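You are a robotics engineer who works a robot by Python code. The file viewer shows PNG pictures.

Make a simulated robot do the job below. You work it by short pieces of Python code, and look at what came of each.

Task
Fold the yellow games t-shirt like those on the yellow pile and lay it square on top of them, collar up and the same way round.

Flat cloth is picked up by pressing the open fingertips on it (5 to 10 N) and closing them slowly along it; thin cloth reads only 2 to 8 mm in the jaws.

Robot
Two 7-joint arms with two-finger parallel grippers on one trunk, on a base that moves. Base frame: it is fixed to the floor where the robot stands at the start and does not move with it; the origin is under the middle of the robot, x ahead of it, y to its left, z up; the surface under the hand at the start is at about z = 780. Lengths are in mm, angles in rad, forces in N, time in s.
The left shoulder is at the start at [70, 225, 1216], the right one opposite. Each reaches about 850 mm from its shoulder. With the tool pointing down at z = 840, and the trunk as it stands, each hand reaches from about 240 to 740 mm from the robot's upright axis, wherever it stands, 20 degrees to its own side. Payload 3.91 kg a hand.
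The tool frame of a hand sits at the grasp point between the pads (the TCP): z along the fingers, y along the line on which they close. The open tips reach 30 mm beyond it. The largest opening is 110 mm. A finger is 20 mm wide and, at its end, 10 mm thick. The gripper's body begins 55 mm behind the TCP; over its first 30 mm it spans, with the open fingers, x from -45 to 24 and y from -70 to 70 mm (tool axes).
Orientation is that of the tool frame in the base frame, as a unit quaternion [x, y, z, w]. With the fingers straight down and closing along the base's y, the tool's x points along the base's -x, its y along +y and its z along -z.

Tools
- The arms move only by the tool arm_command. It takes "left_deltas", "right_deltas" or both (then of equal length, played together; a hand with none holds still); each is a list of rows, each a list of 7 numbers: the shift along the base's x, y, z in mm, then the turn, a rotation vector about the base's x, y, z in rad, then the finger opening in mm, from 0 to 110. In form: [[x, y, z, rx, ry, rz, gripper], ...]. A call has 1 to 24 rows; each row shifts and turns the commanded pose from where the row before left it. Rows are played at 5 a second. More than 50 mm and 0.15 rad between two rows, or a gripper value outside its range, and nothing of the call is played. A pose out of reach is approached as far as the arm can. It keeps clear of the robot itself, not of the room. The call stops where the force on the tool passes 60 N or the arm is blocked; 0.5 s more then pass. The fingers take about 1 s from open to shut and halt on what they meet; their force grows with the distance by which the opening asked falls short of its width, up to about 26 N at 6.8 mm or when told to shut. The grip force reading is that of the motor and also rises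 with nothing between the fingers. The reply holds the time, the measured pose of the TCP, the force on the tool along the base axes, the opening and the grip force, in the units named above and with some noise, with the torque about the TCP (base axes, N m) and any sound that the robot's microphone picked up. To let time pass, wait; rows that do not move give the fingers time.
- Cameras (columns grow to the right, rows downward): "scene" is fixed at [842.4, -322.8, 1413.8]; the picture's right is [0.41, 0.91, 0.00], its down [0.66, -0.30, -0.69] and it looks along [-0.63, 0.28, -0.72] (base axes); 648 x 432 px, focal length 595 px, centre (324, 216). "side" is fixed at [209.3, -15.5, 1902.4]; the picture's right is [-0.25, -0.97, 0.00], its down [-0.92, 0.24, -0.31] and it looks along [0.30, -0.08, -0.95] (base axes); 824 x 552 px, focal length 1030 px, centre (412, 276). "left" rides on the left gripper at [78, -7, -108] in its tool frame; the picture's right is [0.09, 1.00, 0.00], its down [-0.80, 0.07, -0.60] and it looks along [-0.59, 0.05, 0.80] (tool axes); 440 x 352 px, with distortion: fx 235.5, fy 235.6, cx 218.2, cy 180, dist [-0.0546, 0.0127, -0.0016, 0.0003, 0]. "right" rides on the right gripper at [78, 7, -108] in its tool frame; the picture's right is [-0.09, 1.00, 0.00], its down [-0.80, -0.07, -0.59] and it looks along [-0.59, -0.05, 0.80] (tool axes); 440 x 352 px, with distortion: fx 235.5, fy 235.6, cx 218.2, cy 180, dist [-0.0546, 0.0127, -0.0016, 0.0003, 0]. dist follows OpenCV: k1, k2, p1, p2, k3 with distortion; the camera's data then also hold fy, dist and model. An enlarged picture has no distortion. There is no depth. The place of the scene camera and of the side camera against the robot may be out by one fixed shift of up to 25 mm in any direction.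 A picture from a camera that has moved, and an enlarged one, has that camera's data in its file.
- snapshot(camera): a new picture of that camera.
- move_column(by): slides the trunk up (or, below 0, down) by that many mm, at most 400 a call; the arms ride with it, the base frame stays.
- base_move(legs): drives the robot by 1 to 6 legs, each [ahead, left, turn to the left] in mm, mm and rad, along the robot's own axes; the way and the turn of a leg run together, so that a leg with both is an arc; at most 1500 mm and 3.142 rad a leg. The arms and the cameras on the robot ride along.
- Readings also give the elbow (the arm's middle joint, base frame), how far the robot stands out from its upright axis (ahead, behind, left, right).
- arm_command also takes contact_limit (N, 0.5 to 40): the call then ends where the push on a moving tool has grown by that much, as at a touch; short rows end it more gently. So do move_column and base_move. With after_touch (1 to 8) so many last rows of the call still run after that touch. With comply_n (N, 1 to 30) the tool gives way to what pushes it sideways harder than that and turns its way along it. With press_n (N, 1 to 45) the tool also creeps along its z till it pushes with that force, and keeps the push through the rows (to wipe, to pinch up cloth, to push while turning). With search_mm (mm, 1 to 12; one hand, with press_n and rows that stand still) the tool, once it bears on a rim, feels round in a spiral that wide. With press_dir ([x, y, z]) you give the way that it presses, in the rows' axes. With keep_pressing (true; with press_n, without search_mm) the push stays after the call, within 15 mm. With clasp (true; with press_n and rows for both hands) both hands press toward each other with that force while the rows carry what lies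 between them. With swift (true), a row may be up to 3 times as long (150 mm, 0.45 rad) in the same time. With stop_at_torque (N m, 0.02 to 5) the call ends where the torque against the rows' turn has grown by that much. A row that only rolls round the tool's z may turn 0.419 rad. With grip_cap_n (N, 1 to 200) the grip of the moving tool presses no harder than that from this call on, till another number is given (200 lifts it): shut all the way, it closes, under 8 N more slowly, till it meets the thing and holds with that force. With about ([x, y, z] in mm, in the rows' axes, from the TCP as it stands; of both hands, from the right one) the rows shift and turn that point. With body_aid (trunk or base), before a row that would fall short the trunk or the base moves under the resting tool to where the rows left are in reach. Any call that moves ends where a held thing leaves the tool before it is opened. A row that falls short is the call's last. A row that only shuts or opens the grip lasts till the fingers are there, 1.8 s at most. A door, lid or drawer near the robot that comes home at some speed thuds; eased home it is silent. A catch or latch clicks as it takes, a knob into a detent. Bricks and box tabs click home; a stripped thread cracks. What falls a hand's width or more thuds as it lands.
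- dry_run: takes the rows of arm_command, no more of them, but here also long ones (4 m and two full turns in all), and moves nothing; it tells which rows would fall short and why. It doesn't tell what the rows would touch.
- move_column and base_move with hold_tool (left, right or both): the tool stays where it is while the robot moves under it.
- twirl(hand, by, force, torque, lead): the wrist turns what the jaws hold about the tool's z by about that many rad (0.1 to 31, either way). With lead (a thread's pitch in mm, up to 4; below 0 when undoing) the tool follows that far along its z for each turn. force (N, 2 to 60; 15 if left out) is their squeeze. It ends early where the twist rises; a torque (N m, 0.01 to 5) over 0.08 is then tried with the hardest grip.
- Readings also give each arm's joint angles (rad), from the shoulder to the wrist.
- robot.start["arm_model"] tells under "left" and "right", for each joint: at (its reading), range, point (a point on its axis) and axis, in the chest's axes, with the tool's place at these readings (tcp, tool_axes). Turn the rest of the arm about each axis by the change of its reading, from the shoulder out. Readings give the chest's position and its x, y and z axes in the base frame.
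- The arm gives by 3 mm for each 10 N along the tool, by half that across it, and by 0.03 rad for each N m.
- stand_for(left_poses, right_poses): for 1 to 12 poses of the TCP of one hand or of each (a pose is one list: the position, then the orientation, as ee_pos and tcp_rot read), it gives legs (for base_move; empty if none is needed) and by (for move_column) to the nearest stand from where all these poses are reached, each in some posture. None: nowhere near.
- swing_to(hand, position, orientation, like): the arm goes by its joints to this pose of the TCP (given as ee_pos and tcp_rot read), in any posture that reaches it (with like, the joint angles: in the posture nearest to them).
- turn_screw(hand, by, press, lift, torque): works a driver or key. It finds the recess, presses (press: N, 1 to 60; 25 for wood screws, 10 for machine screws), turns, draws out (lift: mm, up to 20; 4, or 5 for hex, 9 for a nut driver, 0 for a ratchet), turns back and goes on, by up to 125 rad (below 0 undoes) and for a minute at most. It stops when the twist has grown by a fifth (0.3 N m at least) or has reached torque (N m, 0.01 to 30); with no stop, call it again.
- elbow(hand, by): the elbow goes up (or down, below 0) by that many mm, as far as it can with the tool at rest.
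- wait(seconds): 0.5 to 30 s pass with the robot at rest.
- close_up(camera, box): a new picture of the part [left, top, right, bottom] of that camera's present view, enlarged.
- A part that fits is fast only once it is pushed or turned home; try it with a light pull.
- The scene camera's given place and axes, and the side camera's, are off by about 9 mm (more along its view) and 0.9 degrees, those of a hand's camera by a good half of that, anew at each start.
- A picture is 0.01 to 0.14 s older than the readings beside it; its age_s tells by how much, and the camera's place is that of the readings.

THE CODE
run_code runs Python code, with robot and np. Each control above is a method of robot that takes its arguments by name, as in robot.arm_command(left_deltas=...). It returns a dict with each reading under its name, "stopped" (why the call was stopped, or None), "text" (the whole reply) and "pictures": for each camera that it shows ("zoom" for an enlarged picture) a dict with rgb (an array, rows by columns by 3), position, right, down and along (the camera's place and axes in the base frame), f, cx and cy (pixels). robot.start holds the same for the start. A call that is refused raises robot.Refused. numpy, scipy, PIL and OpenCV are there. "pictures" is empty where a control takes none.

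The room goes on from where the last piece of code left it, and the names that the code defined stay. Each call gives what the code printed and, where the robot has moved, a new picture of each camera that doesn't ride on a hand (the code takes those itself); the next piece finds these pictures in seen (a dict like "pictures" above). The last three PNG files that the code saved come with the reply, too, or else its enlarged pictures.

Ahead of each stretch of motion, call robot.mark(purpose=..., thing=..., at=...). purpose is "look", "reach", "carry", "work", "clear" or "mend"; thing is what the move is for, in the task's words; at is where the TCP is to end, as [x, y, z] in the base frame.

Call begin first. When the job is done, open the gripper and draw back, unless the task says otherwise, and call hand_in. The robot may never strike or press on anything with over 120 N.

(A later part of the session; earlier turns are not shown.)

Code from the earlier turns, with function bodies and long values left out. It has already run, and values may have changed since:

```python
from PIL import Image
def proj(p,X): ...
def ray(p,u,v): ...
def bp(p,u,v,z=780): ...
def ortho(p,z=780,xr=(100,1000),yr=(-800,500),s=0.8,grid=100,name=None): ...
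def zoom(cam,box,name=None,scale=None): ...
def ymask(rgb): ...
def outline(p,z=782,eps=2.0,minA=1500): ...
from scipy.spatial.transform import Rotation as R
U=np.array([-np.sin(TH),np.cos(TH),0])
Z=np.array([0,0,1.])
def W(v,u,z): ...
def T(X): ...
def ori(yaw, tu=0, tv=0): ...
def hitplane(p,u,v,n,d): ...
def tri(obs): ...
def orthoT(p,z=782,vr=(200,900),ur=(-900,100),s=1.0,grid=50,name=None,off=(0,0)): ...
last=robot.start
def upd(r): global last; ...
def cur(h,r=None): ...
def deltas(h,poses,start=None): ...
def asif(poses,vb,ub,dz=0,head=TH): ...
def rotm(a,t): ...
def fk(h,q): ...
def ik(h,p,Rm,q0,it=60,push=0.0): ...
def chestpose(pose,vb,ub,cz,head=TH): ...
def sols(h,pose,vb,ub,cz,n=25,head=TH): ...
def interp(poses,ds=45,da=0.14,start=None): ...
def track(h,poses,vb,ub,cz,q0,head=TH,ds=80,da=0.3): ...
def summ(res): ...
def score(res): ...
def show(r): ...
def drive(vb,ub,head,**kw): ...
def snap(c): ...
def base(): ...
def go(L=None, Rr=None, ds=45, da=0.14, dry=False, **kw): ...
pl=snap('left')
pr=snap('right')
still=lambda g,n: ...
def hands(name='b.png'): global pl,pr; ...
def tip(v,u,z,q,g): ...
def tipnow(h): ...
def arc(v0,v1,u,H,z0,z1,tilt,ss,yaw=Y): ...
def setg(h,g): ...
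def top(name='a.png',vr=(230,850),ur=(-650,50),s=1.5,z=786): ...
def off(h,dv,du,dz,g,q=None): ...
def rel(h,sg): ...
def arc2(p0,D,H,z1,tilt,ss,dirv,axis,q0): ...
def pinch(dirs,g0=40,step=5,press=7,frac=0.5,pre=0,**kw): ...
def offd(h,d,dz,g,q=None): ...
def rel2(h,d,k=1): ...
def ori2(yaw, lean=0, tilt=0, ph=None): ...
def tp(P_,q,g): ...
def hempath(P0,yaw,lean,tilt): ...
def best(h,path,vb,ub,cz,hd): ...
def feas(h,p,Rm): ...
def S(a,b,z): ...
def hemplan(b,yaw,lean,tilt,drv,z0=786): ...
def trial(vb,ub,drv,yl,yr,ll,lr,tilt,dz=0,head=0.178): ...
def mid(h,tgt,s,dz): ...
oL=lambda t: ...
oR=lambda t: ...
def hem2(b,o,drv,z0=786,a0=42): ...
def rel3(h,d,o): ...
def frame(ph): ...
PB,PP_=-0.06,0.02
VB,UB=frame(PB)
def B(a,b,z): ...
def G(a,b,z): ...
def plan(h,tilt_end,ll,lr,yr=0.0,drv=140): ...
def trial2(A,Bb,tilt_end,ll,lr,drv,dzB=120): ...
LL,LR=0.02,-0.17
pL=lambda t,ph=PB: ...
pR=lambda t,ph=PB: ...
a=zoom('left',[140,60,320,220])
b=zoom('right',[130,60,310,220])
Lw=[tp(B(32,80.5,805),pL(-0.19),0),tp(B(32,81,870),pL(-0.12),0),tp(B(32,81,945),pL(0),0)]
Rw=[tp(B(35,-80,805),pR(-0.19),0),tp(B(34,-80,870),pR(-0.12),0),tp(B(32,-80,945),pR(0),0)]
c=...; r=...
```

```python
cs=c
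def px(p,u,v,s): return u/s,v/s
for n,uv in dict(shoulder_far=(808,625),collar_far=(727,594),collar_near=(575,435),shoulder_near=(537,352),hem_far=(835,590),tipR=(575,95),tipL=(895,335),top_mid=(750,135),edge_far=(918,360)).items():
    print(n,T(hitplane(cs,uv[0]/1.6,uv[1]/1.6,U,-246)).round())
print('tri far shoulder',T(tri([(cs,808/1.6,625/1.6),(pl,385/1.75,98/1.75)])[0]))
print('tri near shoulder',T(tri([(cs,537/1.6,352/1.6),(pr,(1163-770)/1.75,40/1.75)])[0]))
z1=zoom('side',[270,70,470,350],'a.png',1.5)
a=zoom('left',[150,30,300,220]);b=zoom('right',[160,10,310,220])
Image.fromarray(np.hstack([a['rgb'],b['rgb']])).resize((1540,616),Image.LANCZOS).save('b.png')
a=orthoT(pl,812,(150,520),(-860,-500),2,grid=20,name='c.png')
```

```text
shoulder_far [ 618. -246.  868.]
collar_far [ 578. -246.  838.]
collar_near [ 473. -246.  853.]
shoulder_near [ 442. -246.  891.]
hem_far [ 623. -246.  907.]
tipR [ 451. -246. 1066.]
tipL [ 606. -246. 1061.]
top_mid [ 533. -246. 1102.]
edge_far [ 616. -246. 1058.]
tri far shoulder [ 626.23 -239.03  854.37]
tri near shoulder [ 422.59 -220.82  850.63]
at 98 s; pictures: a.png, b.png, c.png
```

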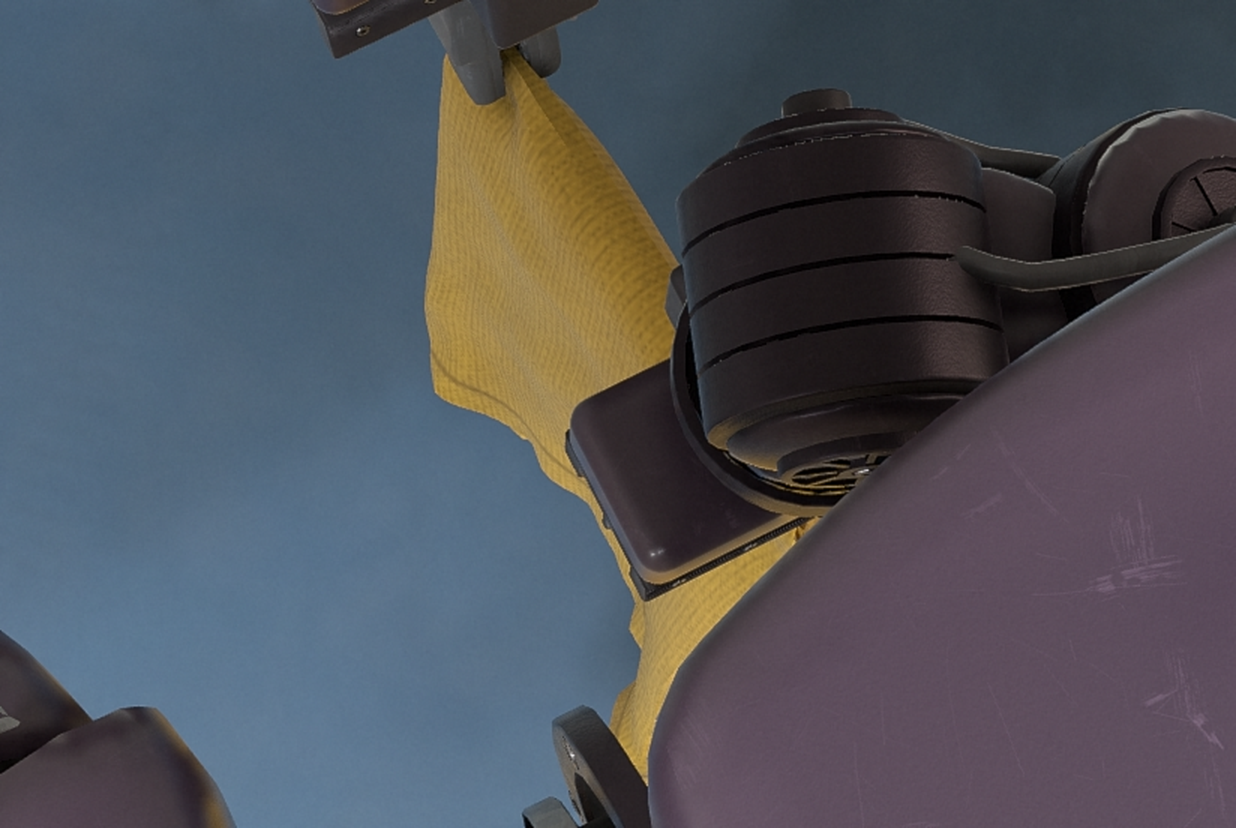

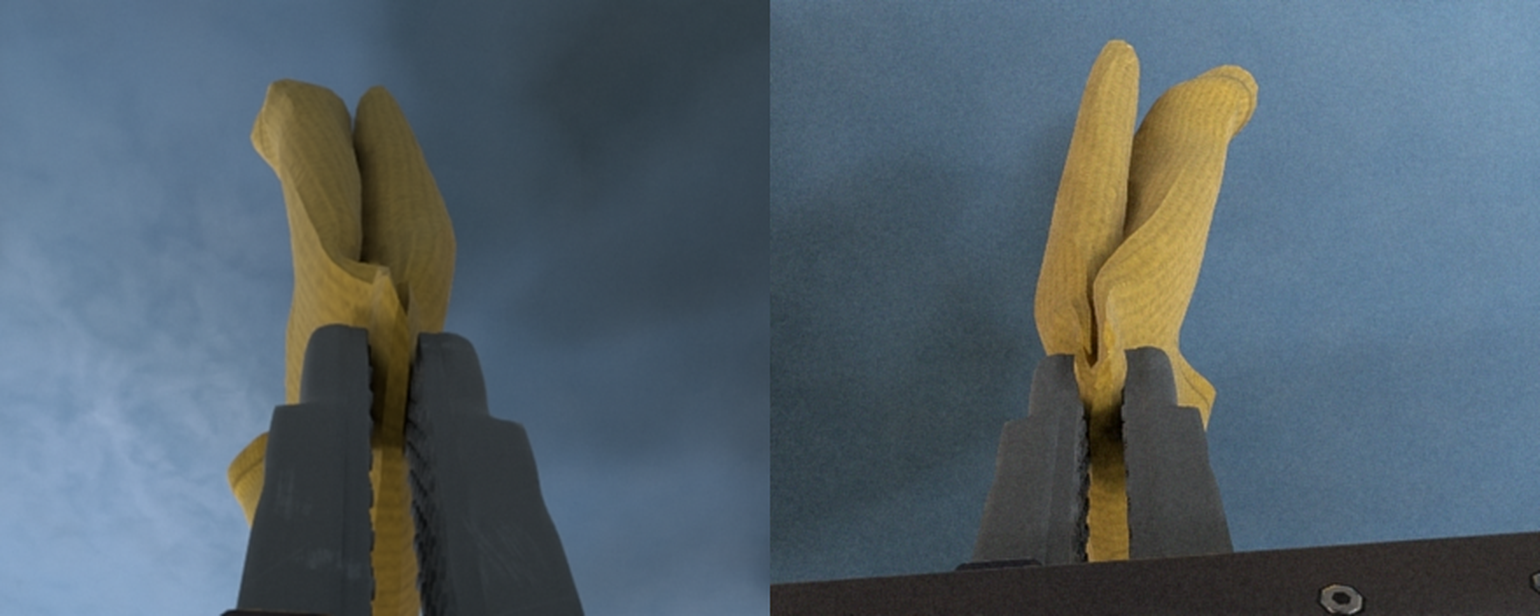

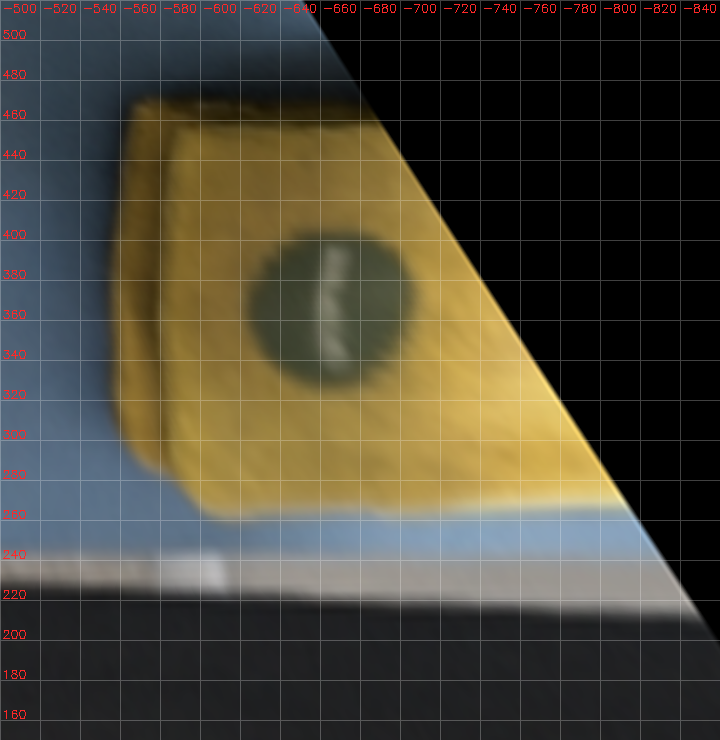

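```python
r=drive(45,-650,0.26);show(r);print(base())
print(tipnow('left'),tipnow('right'));hands()
a=orthoT(pl,812,(150,520),(-1150,-500),1.6,grid=50);b=orthoT(pr,812,(150,520),(-1150,-500),1.6,grid=50)
Image.fromarray(np.vstack([a,b])).save('a.png')
```

```text
t=101.0 stopped=None
 left: vuz=[ 488.8 -615.2 1092.3] F=[-1.8 -0.6 -0.1] open=7.5 gf=15.8 q=[1.66, 0.304, -1.957, 1.681, -1.208, 0.061, -0.178]
 right: vuz=[ 322.2 -618.1 1090.6] F=[ 1.1 -2.9 -0.6] open=7.8 gf=19.7 q=[-0.059, 0.11, -0.92, 2.149, -0.34, -1.944, 1.222]
(np.float64(47.45028838735963), np.float64(-647.6105234876565), 1440.9, 0.262)
[ 488.17 -615.07 1062.31] [ 327.33 -618.33 1061.04]
at 101 s; pictures: scene, side, b.png, a.png
```

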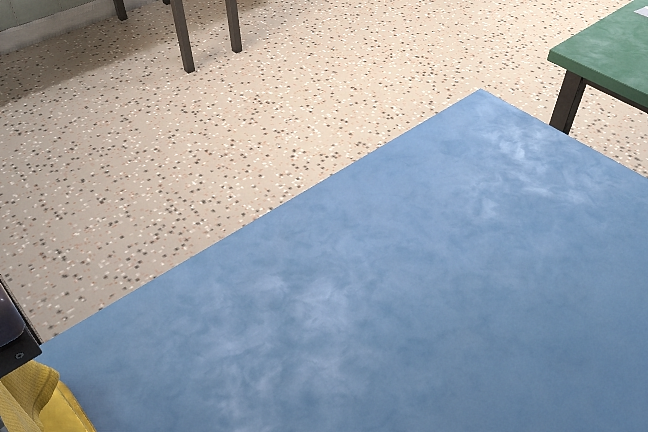

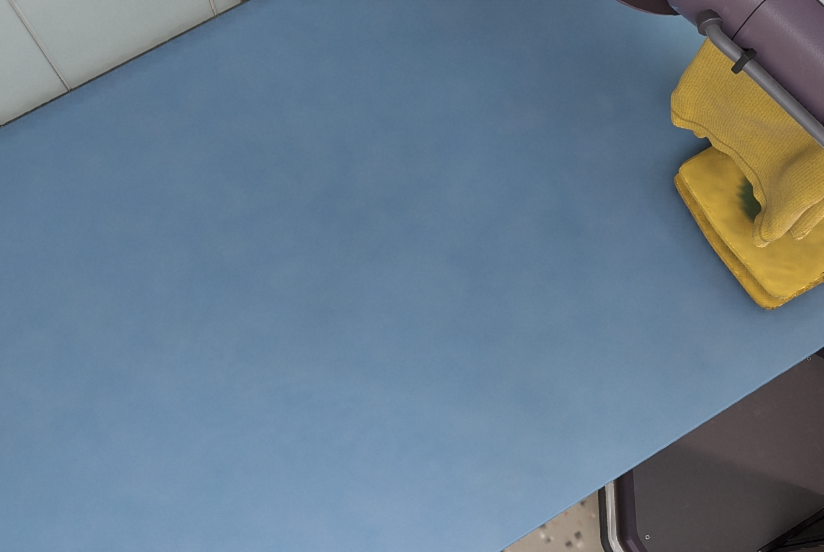

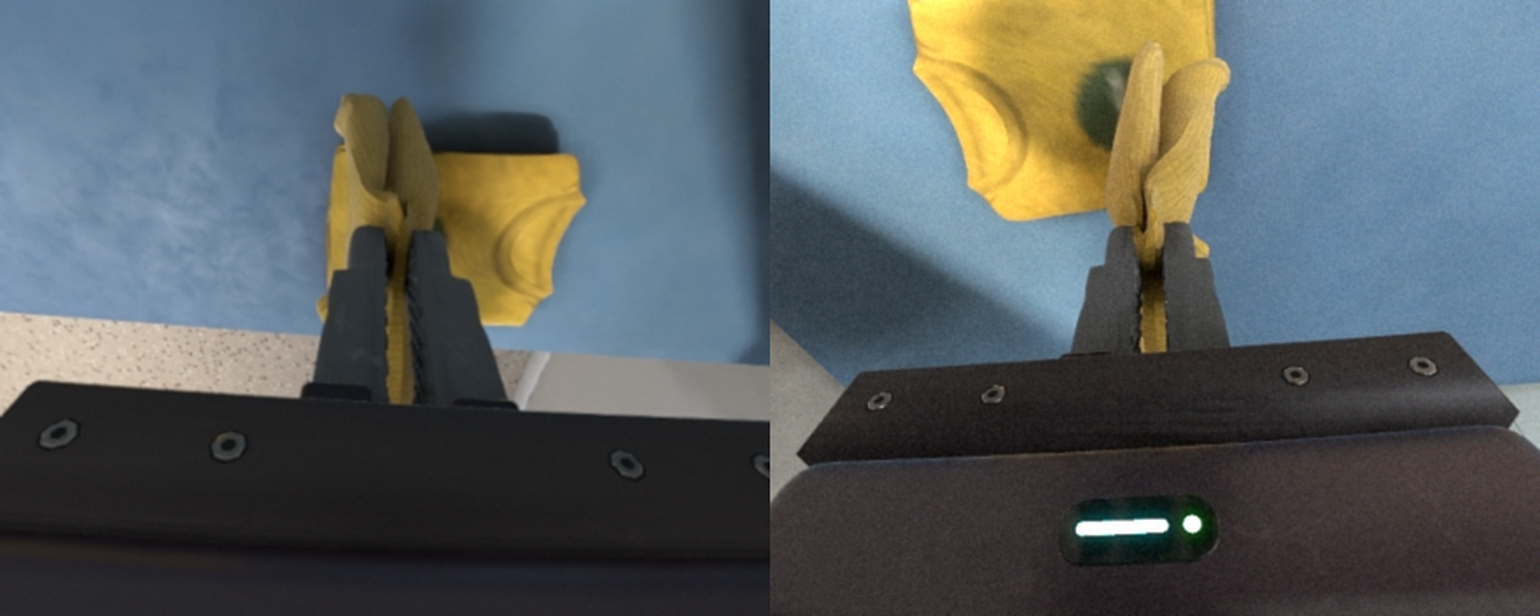

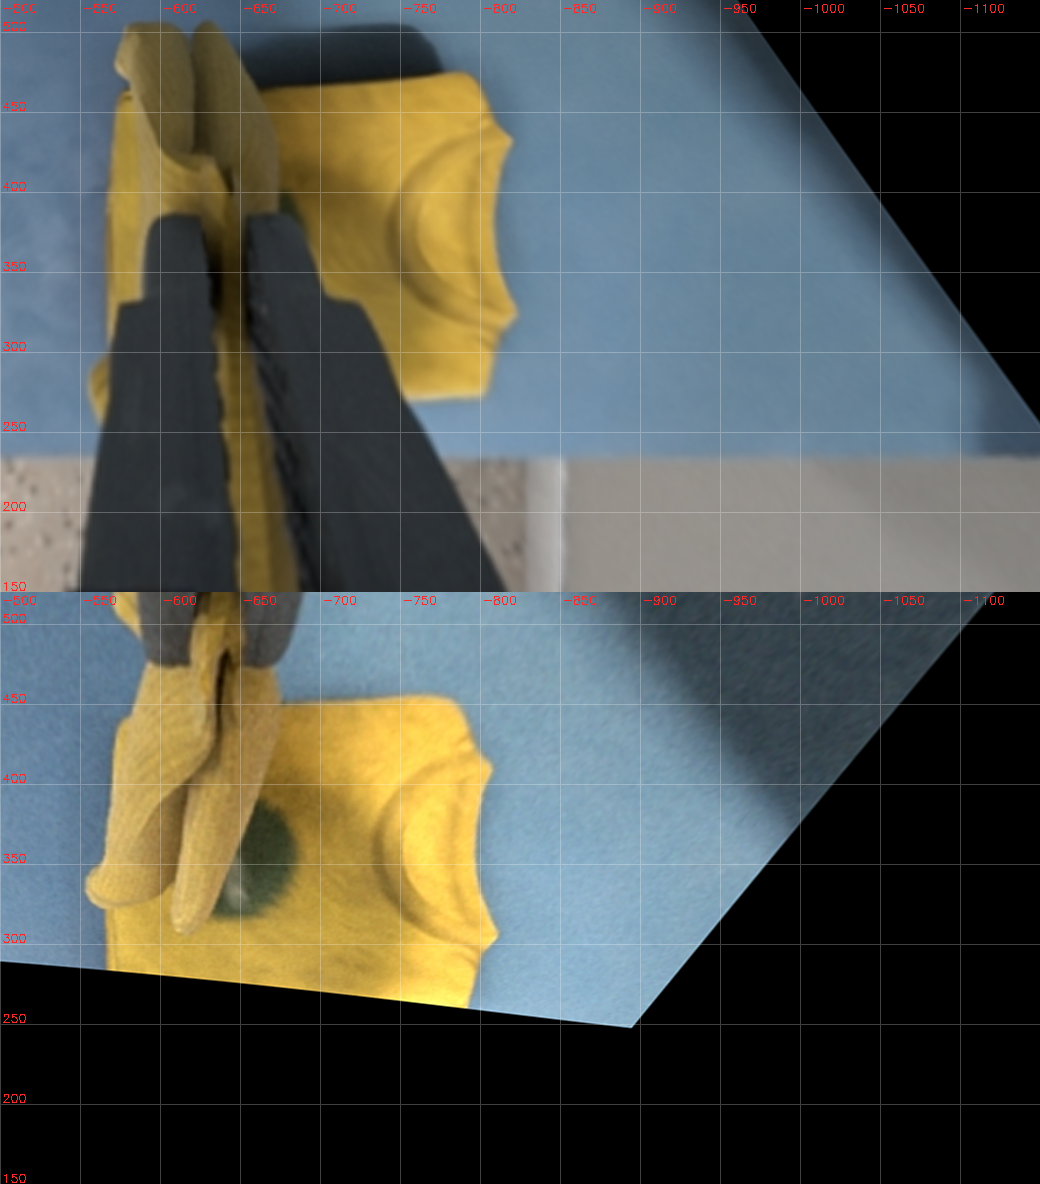

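```python
for uv in [(533,353),(514,403)]: print('skirting foot',T(bp(pl,uv[0]/1.75,uv[1]/1.75,0)).round())
for uv in [(0,320),(90,383)]: print('table end (right cam)',T(bp(pr,uv[0]/1.75,uv[1]/1.75,780)).round())
print(last['stands out'],T(last['right_elbow']),T(last['left_elbow']))
z=zoom('left',[260,170,440,260],'a.png',2)
z=zoom('right',[0,150,120,250],'b.png',2)
vb,ub,cz,hd=base()
PP_=0.05;VP,UP=frame(PP_);G0=W(353,-567,0)
for Bb in [(-5,-780,0.30),(-10,-750,0.28)]:
    path=[tp(G(-262,-80,1061),pR(0,PP_),0),tp(G(-262,-80,1015),pR(0,PP_),0)]
    for x in track('right',path,Bb[0],Bb[1],cz,np.array(last['right_joint angles']),Bb[2]):
        el=R.from_rotvec(Z*Bb[2]).apply(x[4][3])+W(Bb[0],Bb[1],cz);print(Bb,round(x[0],1),x[3],T(el).round())
    a={}
    for h,b,o in(('left',81,pL),('right',-80,pR)):
        a[h+'_deltas']=deltas(h,asif([tp(G(-262,b,1061),o(0,PP_),0),tp(G(-262,b,1015),o(0,PP_),0)],Bb[0],Bb[1],0,Bb[2]))
    print(robot.dry_run(**a)['text'])
```

```text
skirting foot [ -483. -1300.     0.]
skirting foot [ -783. -1310.     0.]
table end (right cam) [  601. -1210.   780.]
table end (right cam) [  767. -1172.   780.]
[550.0, 260.0, 370.0, 320.0] [ 104.47 -890.6  1141.  ] [ 413.56 -357.71 1460.  ]
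(-5, -780, 0.3) 0.0 [-0.23  0.3  -0.69  2.34 -0.11 -1.85  0.82] [   17. -1081.  1155.]
(-5, -780, 0.3) 0.0 [-0.24  0.36 -0.72  2.25 -0.09 -1.7   0.85] [   13. -1098.  1161.]
every row is in reach
(-10, -750, 0.28) 0.0 [-0.3   0.3  -0.59  2.37 -0.09 -1.82  0.69] [  -13. -1051.  1159.]
(-10, -750, 0.28) 0.0 [-0.32  0.35 -0.61  2.28 -0.07 -1.68  0.71] [  -18. -1067.  1165.]
every row is in reach
at 103 s; pictures: scene, side, a.png, b.png
```

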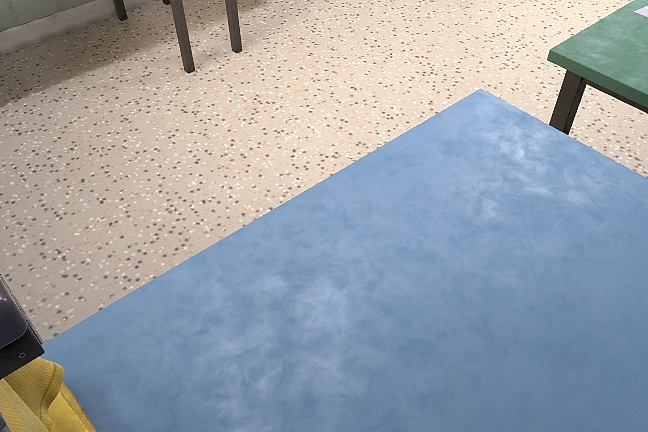

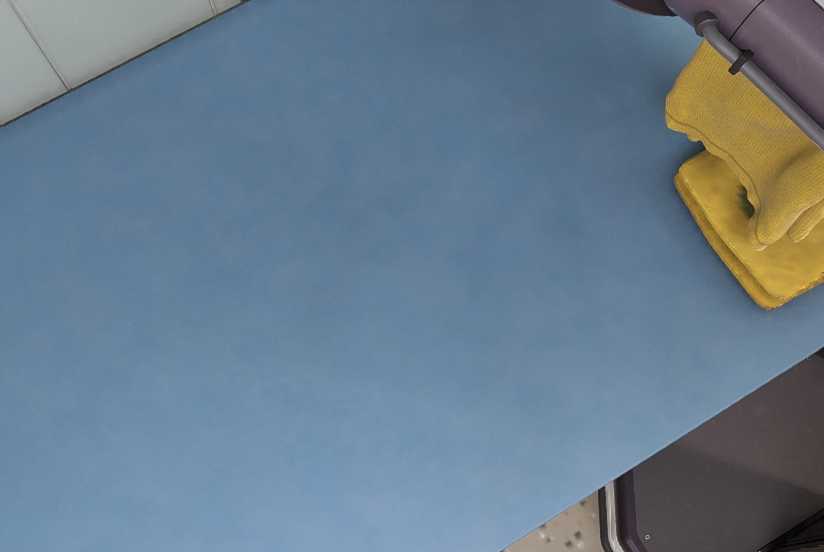

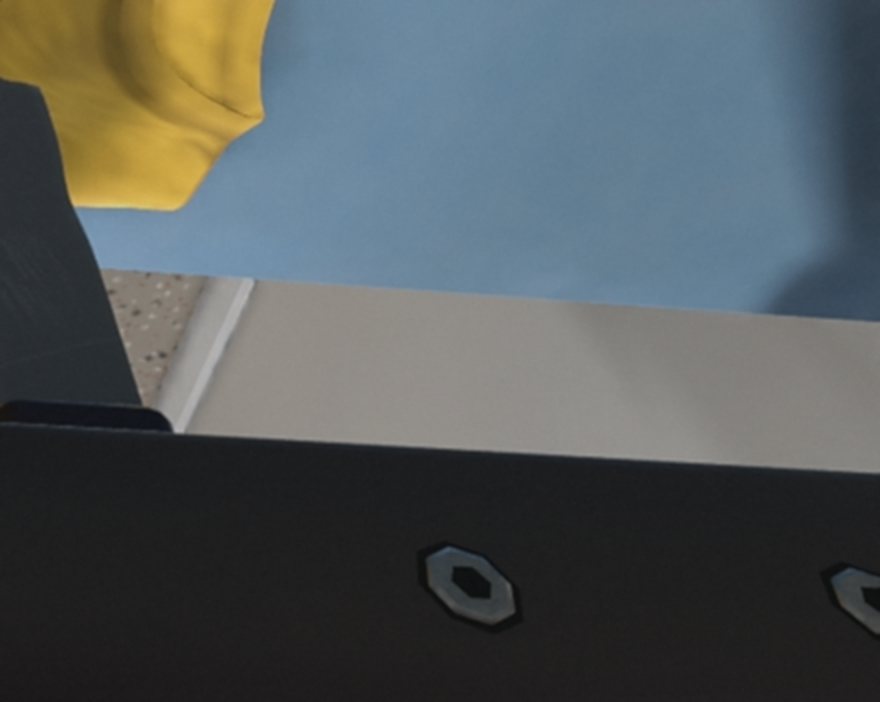

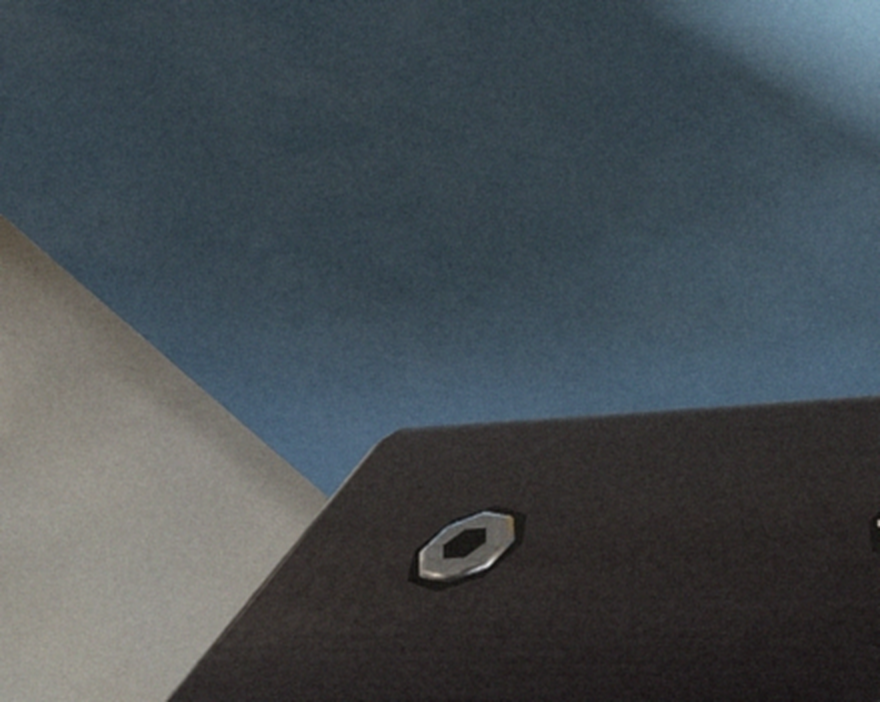

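```python
setg('left',0);setg('right',0)
def laypath(b,o,tilt):
    p0=[tp(G(-255,b,1061),o(0,PP_),0),tp(G(-280,b,1054),o(0,PP_),0),tp(G(-284,b,1036),o(0,PP_),0)]
    p1=[tp(G(-270,b,1024),o(0.02,PP_),0),tp(G(-240,b,1016),o(0.05,PP_),0),tp(G(-205,b,1000),o(0.1,PP_),0),tp(G(-165,b,966),o(0.18,PP_),0),tp(G(-128,b,930),o(0.25,PP_),0)]
    p2=[tp(G(-92,b,894),o(tilt*0.6,PP_),0),tp(G(-60,b,862),o(tilt*0.85,PP_),0),tp(G(-36,b,840),o(tilt,PP_),0)]
    p3=[tp(G(-20,b,832),o(tilt,PP_),0),tp(G(20,b,845),o(tilt,PP_),30),tp(G(30,b,900),o(tilt*0.8,PP_),30)]
    return p0,p1,p2,p3
B1=(-10,-750,0.28)
for B2,tilt in [((0,-560,0.28),0.7),((20,-540,0.28),0.75),((0,-590,0.28),0.6)]:
    a={}
    for h,b,o in(('left',81,pL),('right',-80,pR)):
        p0,p1,p2,p3=laypath(b,o,tilt)
        a[h+'_deltas']=deltas(h,asif(p0+p1,B1[0],B1[1],0,B1[2])+asif(p1[-1:]+p2+p3,B2[0],B2[1],0,B2[2]))
    print(B2,tilt,robot.dry_run(**a)['text'])
```

```text
(0, -560, 0.28) 0.7 every row is in reach
(20, -540, 0.28) 0.75 every row is in reach
(0, -590, 0.28) 0.6 right hand would fall short: row 14 (row 14: the arm would meet the robot's body; short by 10.0 mm and 0.0 rad; another posture of the arm reaches the last pose; with body_aid the robot looks for a place from which the rows are in reach)
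at 103 s; pictures: scene, side
```

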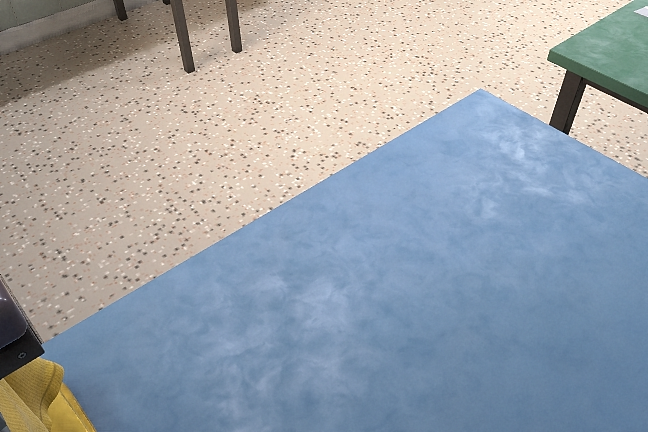

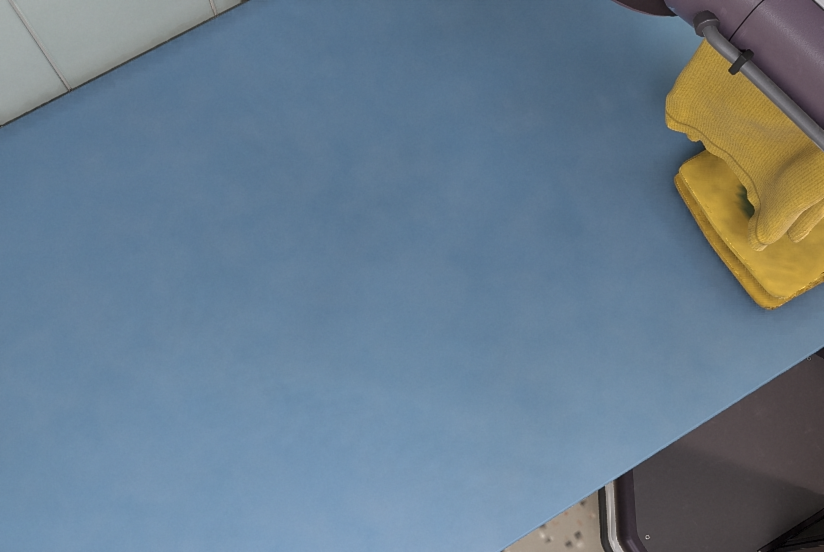

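```python
r=drive(*B1);show(r);print(base())
setg('left',0);setg('right',0)
L0=laypath(81+6,pL,0.7)[0];R0_=laypath(-80+6,pR,0.7)[0]
r=go(L=L0,Rr=R0_,dry=True)
if 'every row' in r['text']:
    r=go(L=L0,Rr=R0_,ds=25);print(r['stands out'],T(r['right_elbow']))
    print(tipnow('left'),tipnow('right'));hands()
    a=orthoT(pl,810,(200,520),(-920,-520),1.8,grid=20);b=orthoT(pr,810,(200,520),(-920,-520),1.8,grid=20)
    Image.fromarray(np.hstack([a,b])).save('a.png')
```

```text
t=104.4 stopped=None
 left: vuz=[ 430.7 -712.1 1092.5] F=[-2.5 -0.9 -0.3] open=7.5 gf=15.8 q=[1.66, 0.304, -1.957, 1.679, -1.208, 0.063, -0.18]
 right: vuz=[ 264.2 -717.8 1090.6] F=[-0.2 -1.7 -0.7] open=7.8 gf=19.9 q=[-0.059, 0.11, -0.918, 2.149, -0.34, -1.944, 1.22]
(np.float64(-12.270844939379064), np.float64(-751.9859814946511), 1440.9, 0.274)
dry 5 every row is in reach
t=107.1 stopped=None
 left: vuz=[ 455.7 -846.  1065.3] F=[-0.6 -0.9  0.4] open=7.5 gf=16.3 q=[1.546, -0.159, -1.95, 1.145, -1.215, 0.147, -0.183]
 right: vuz=[ 288.5 -853.6 1065.7] F=[ 0.4 -1.5 -0.1] open=7.8 gf=19.9 q=[-0.4, 0.239, -0.442, 2.346, -0.279, -1.737, 0.717]
[570.0, 260.0, 290.0, 360.0] [  -41.42 -1037.71  1164.  ]
[ 455.13 -846.11 1035.31] [ 293.53 -853.43 1036.12]
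at 107 s; pictures: scene, side, b.png, a.png
```

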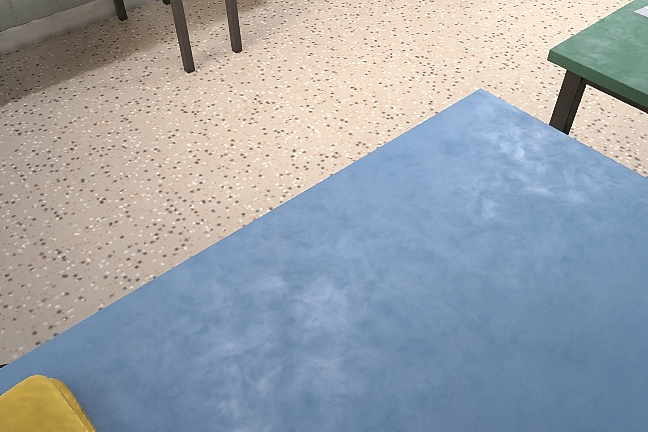

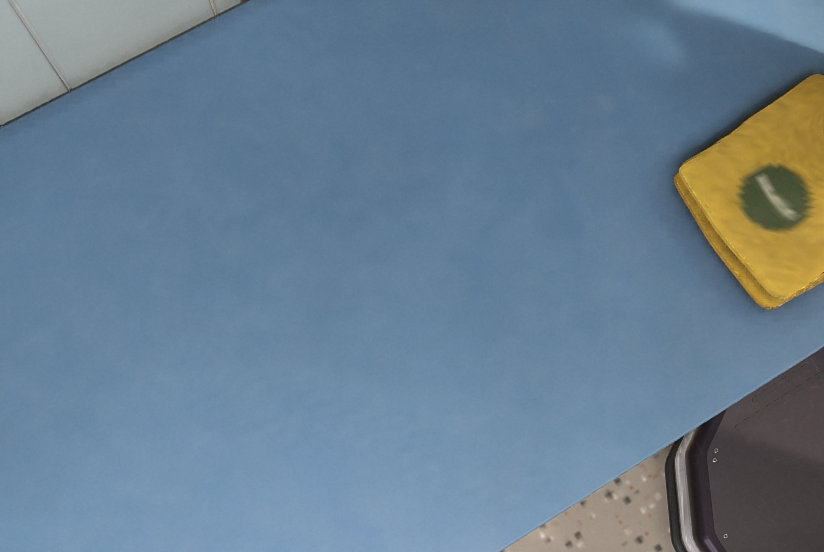

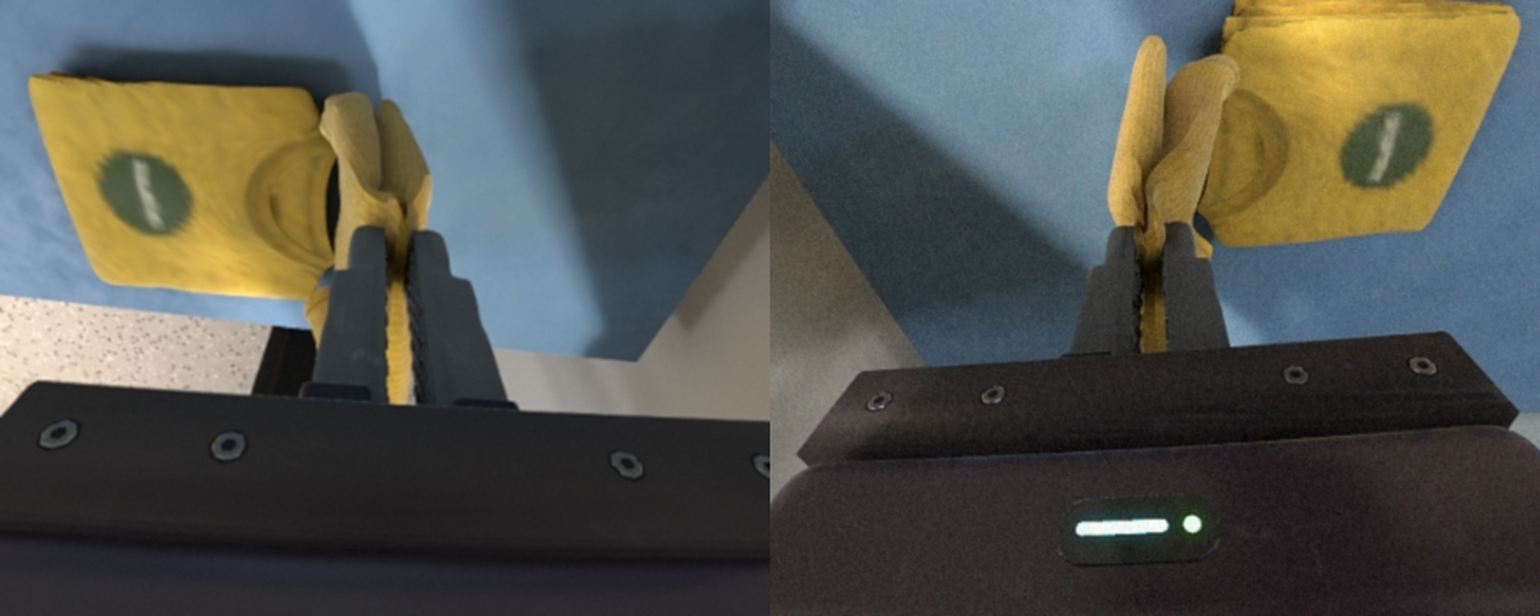

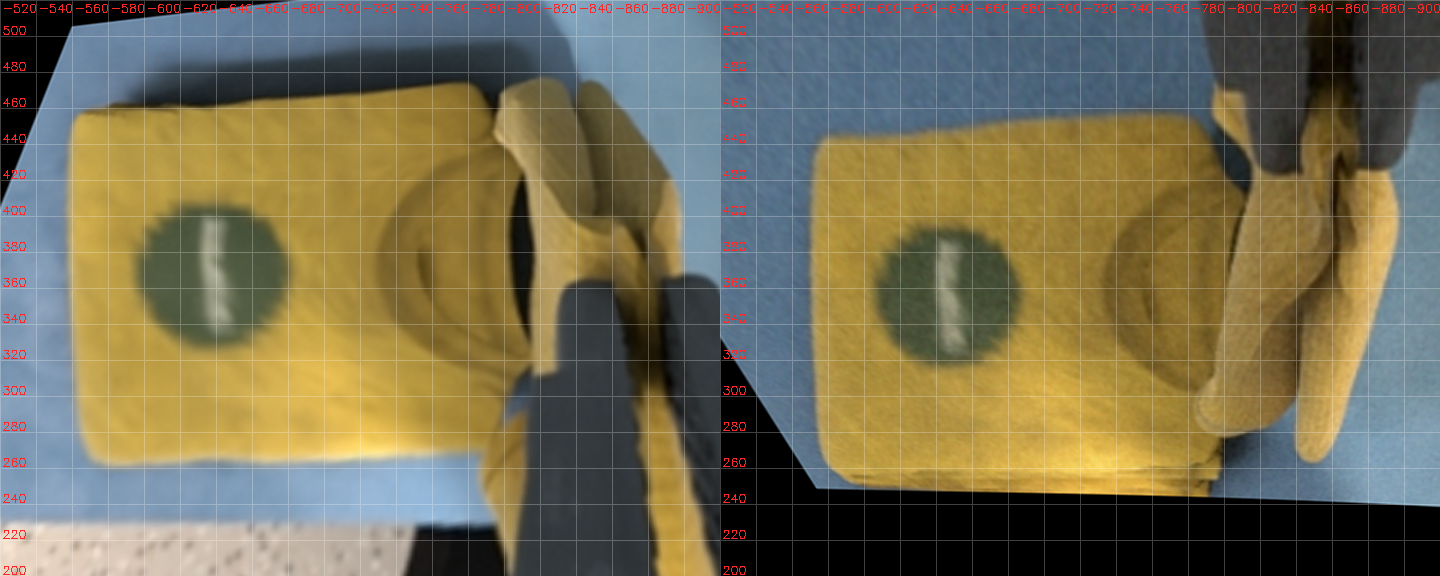

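```python
setg('left',0);setg('right',0)
def up(ps,dz): return [(p+Z*dz,q,g) for p,q,g in ps]
L1=up(laypath(81+4,pL,0.7)[1],4);R1=up(laypath(-80+4,pR,0.7)[1],4)
r=go(L=L1,Rr=R1,dry=True)
if 'every row' in r['text']:
    r=go(L=L1,Rr=R1,ds=22)
    print(tipnow('left'),tipnow('right'));hands()
    a=orthoT(pl,818,(200,520),(-920,-520),1.8,grid=20);b=orthoT(pr,818,(200,520),(-920,-520),1.8,grid=20)
    Image.fromarray(np.hstack([a,b])).save('a.png')
```

```text
dry 7 every row is in reach
t=111.1 stopped=None
 left: vuz=[ 444.5 -682.8  963.6] F=[-2.9 -0.8 -0.3] open=7.5 gf=15.7 q=[1.389, 0.461, -2.072, 1.522, -0.766, -0.007, -0.473]
 right: vuz=[ 277.9 -690.8  963. ] F=[-0.8 -1.6  1.7] open=7.8 gf=19.8 q=[0.185, 0.091, -1.183, 1.648, -0.29, -1.785, 1.368]
[ 444.24 -690.24  934.54] [ 283.34 -697.72  934.34]
at 111 s; pictures: scene, side, b.png, a.png
```

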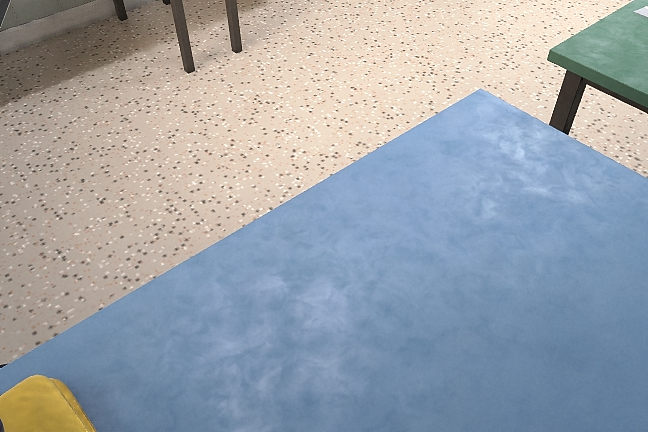

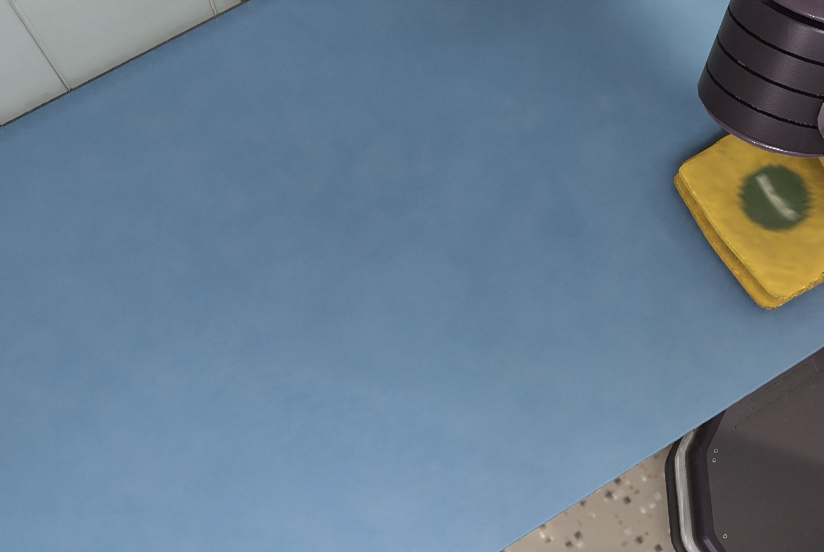

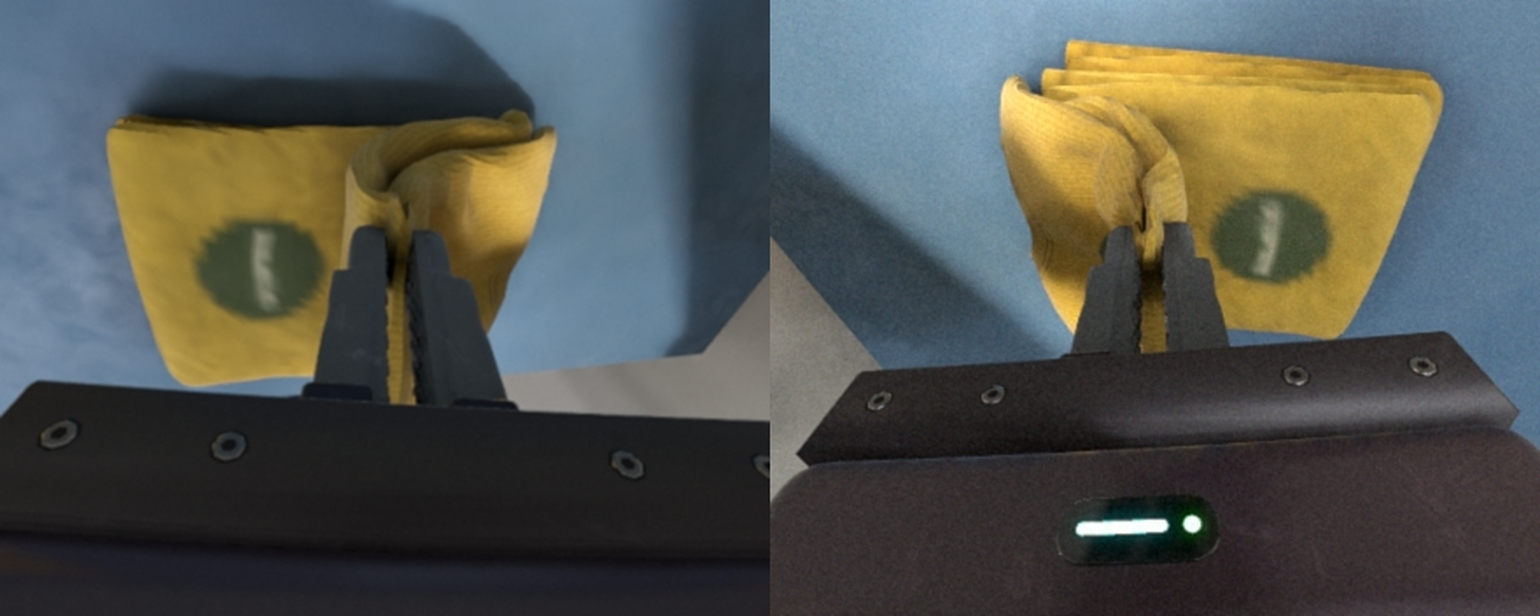

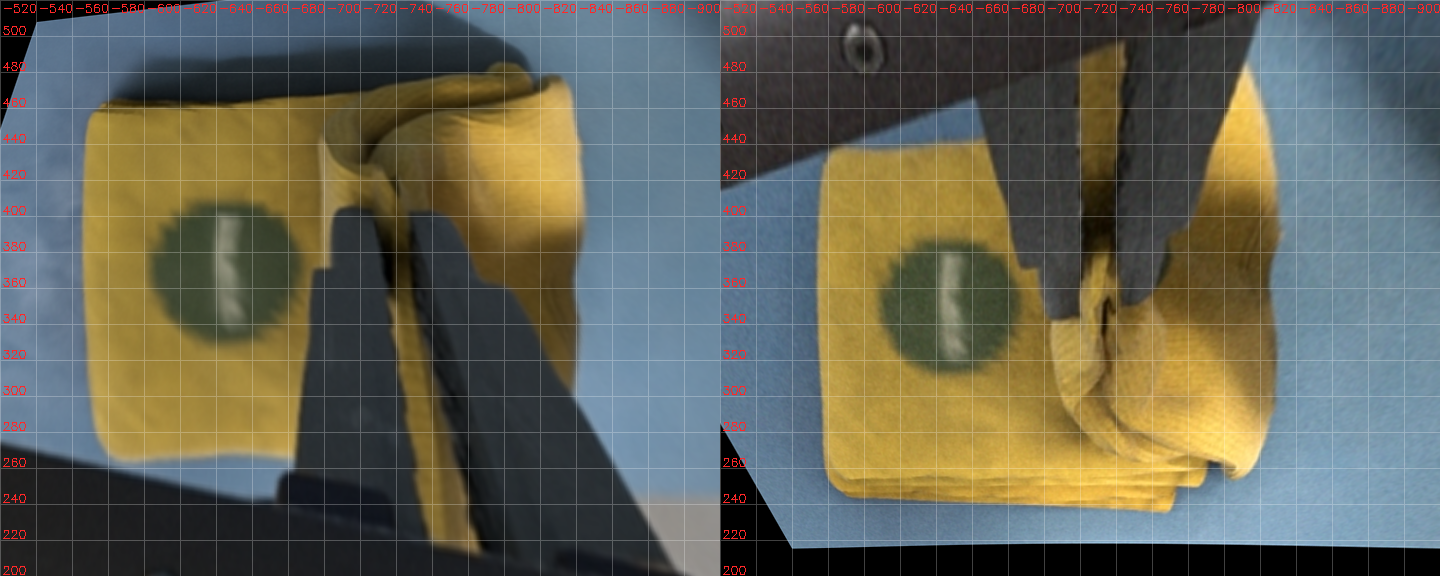

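```python
r=drive(5,-560,0.28,hold_tool='both');show(r);print(base())
setg('left',0);setg('right',0)
L2=up(laypath(81+1,pL,0.7)[2],8);R2=up(laypath(-80+1,pR,0.7)[2],8)
r=go(L=L2,Rr=R2,dry=True)
if 'every row' in r['text']:
    r=go(L=L2,Rr=R2,ds=22,da=0.1)
    print(tipnow('left'),tipnow('right'));hands()
    a=orthoT(pl,828,(200,520),(-920,-520),1.8,grid=20);b=orthoT(pr,828,(200,520),(-920,-520),1.8,grid=20)
    Image.fromarray(np.hstack([a,b])).save('a.png')
```

```text
t=115.7 stopped=None
 left: vuz=[ 443.5 -686.6  963.3] F=[-1.  -0.4  0.3] open=7.5 gf=15.1 q=[1.285, -0.082, -1.974, 1.134, -0.878, -0.019, -0.281]
 right: vuz=[ 277.6 -694.9  962.3] F=[-0.1 -0.8 -0.5] open=7.8 gf=19.2 q=[-0.152, 0.623, -0.834, 2.1, -0.344, -1.602, 1.22]
(np.float64(4.2277565151714995), np.float64(-558.8088188950211), 1440.9, 0.28)
dry 5 every row is in reach
t=117.9 stopped=None
 left: vuz=[ 436.2 -577.1  871.3] F=[-2.4 -1.3 -0.4] open=7.0 gf=14.5 q=[1.014, 0.374, -2.037, 1.208, -0.237, 0.199, -0.696]
 right: vuz=[ 269.4 -586.3  870.4] F=[-1.  -1.2 -1.1] open=7.5 gf=19.0 q=[0.269, 0.084, -1.412, 1.272, -0.3, -1.873, 1.517]
[ 436.72 -596.51  848.47] [ 275.57 -605.07  847.86]
at 118 s; pictures: scene, side, b.png, a.png
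```

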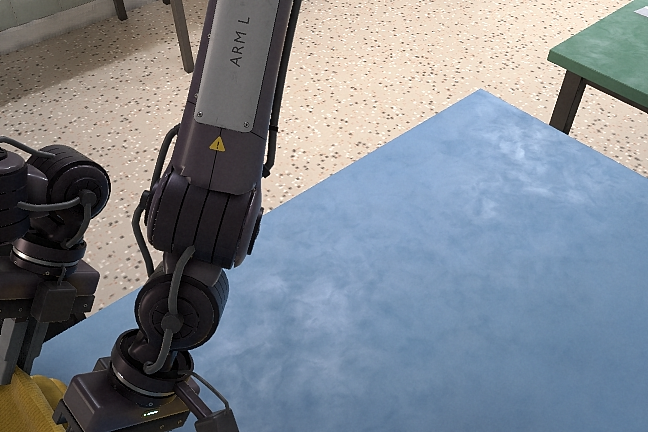

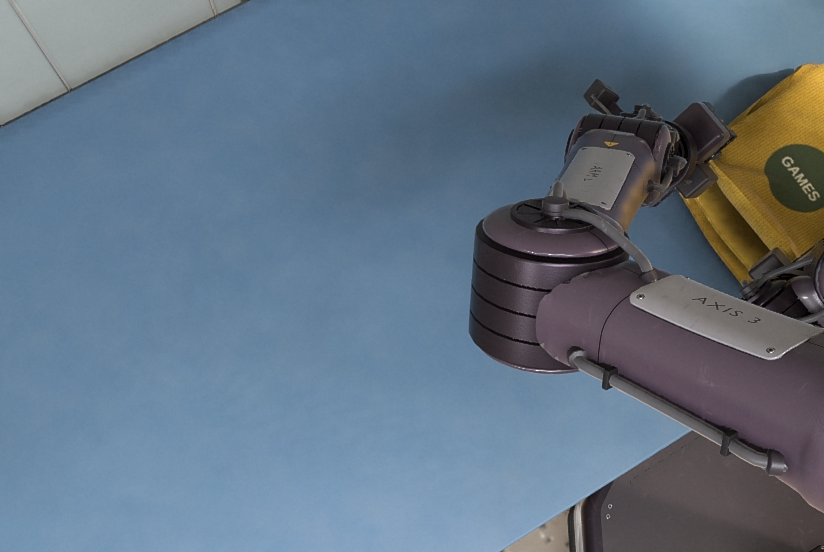

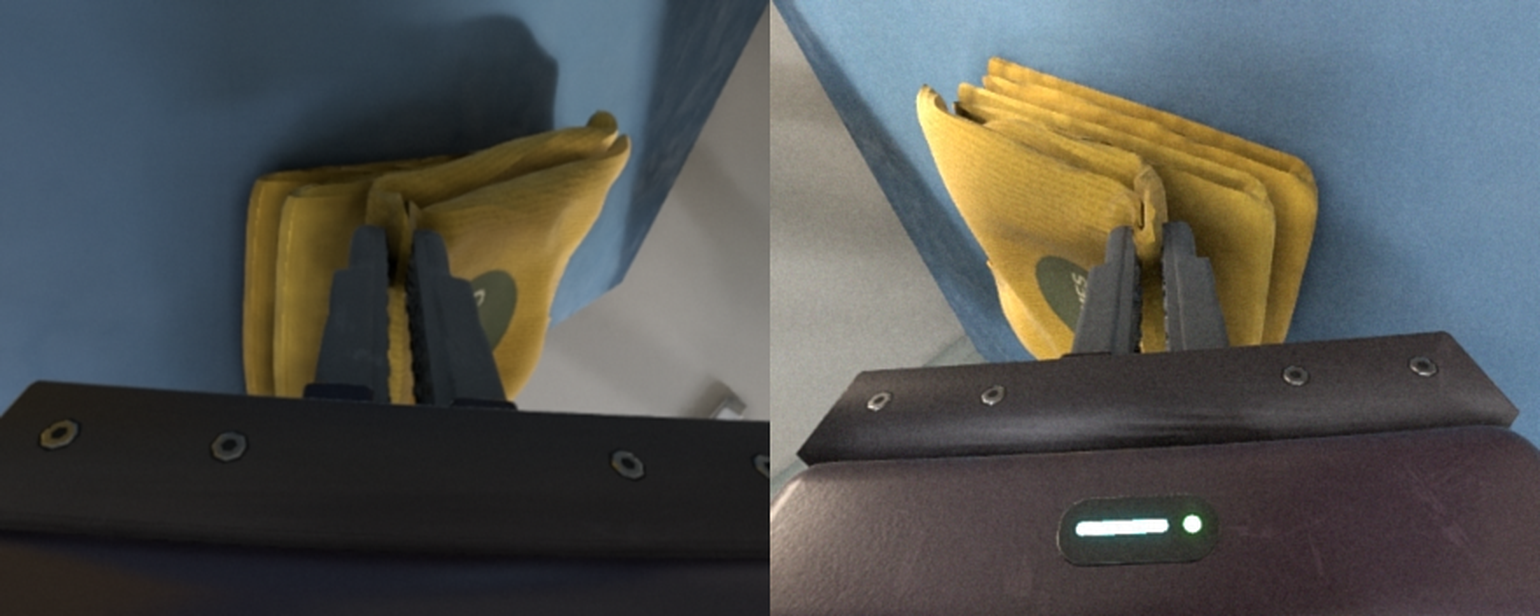

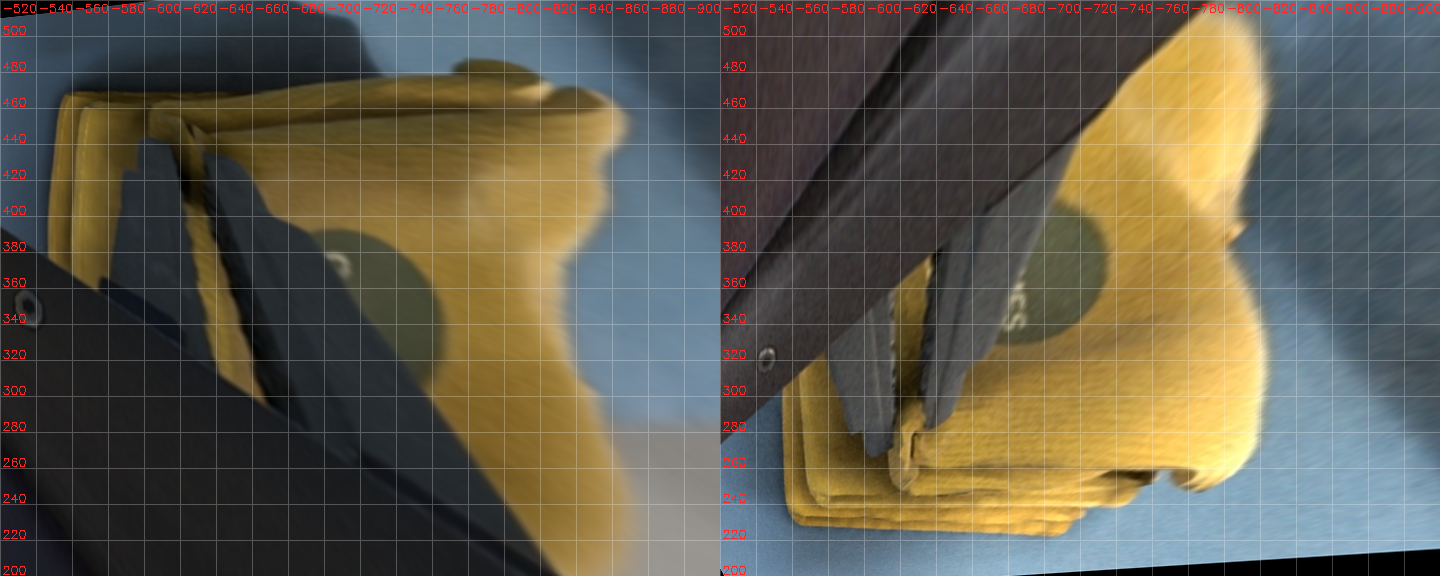

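```python
ps=zoom('side',[660,40,824,320])
orthoT(ps,832,(220,500),(-860,-520),2.6,grid=20,off=(7,-5),name='c.png')
a=zoom('left',[220,40,380,230],'a.png',2.2);b=zoom('right',[60,20,230,210],'b.png',2.2)
```

```text
at 118 s; pictures: c.png, a.png, b.png
```

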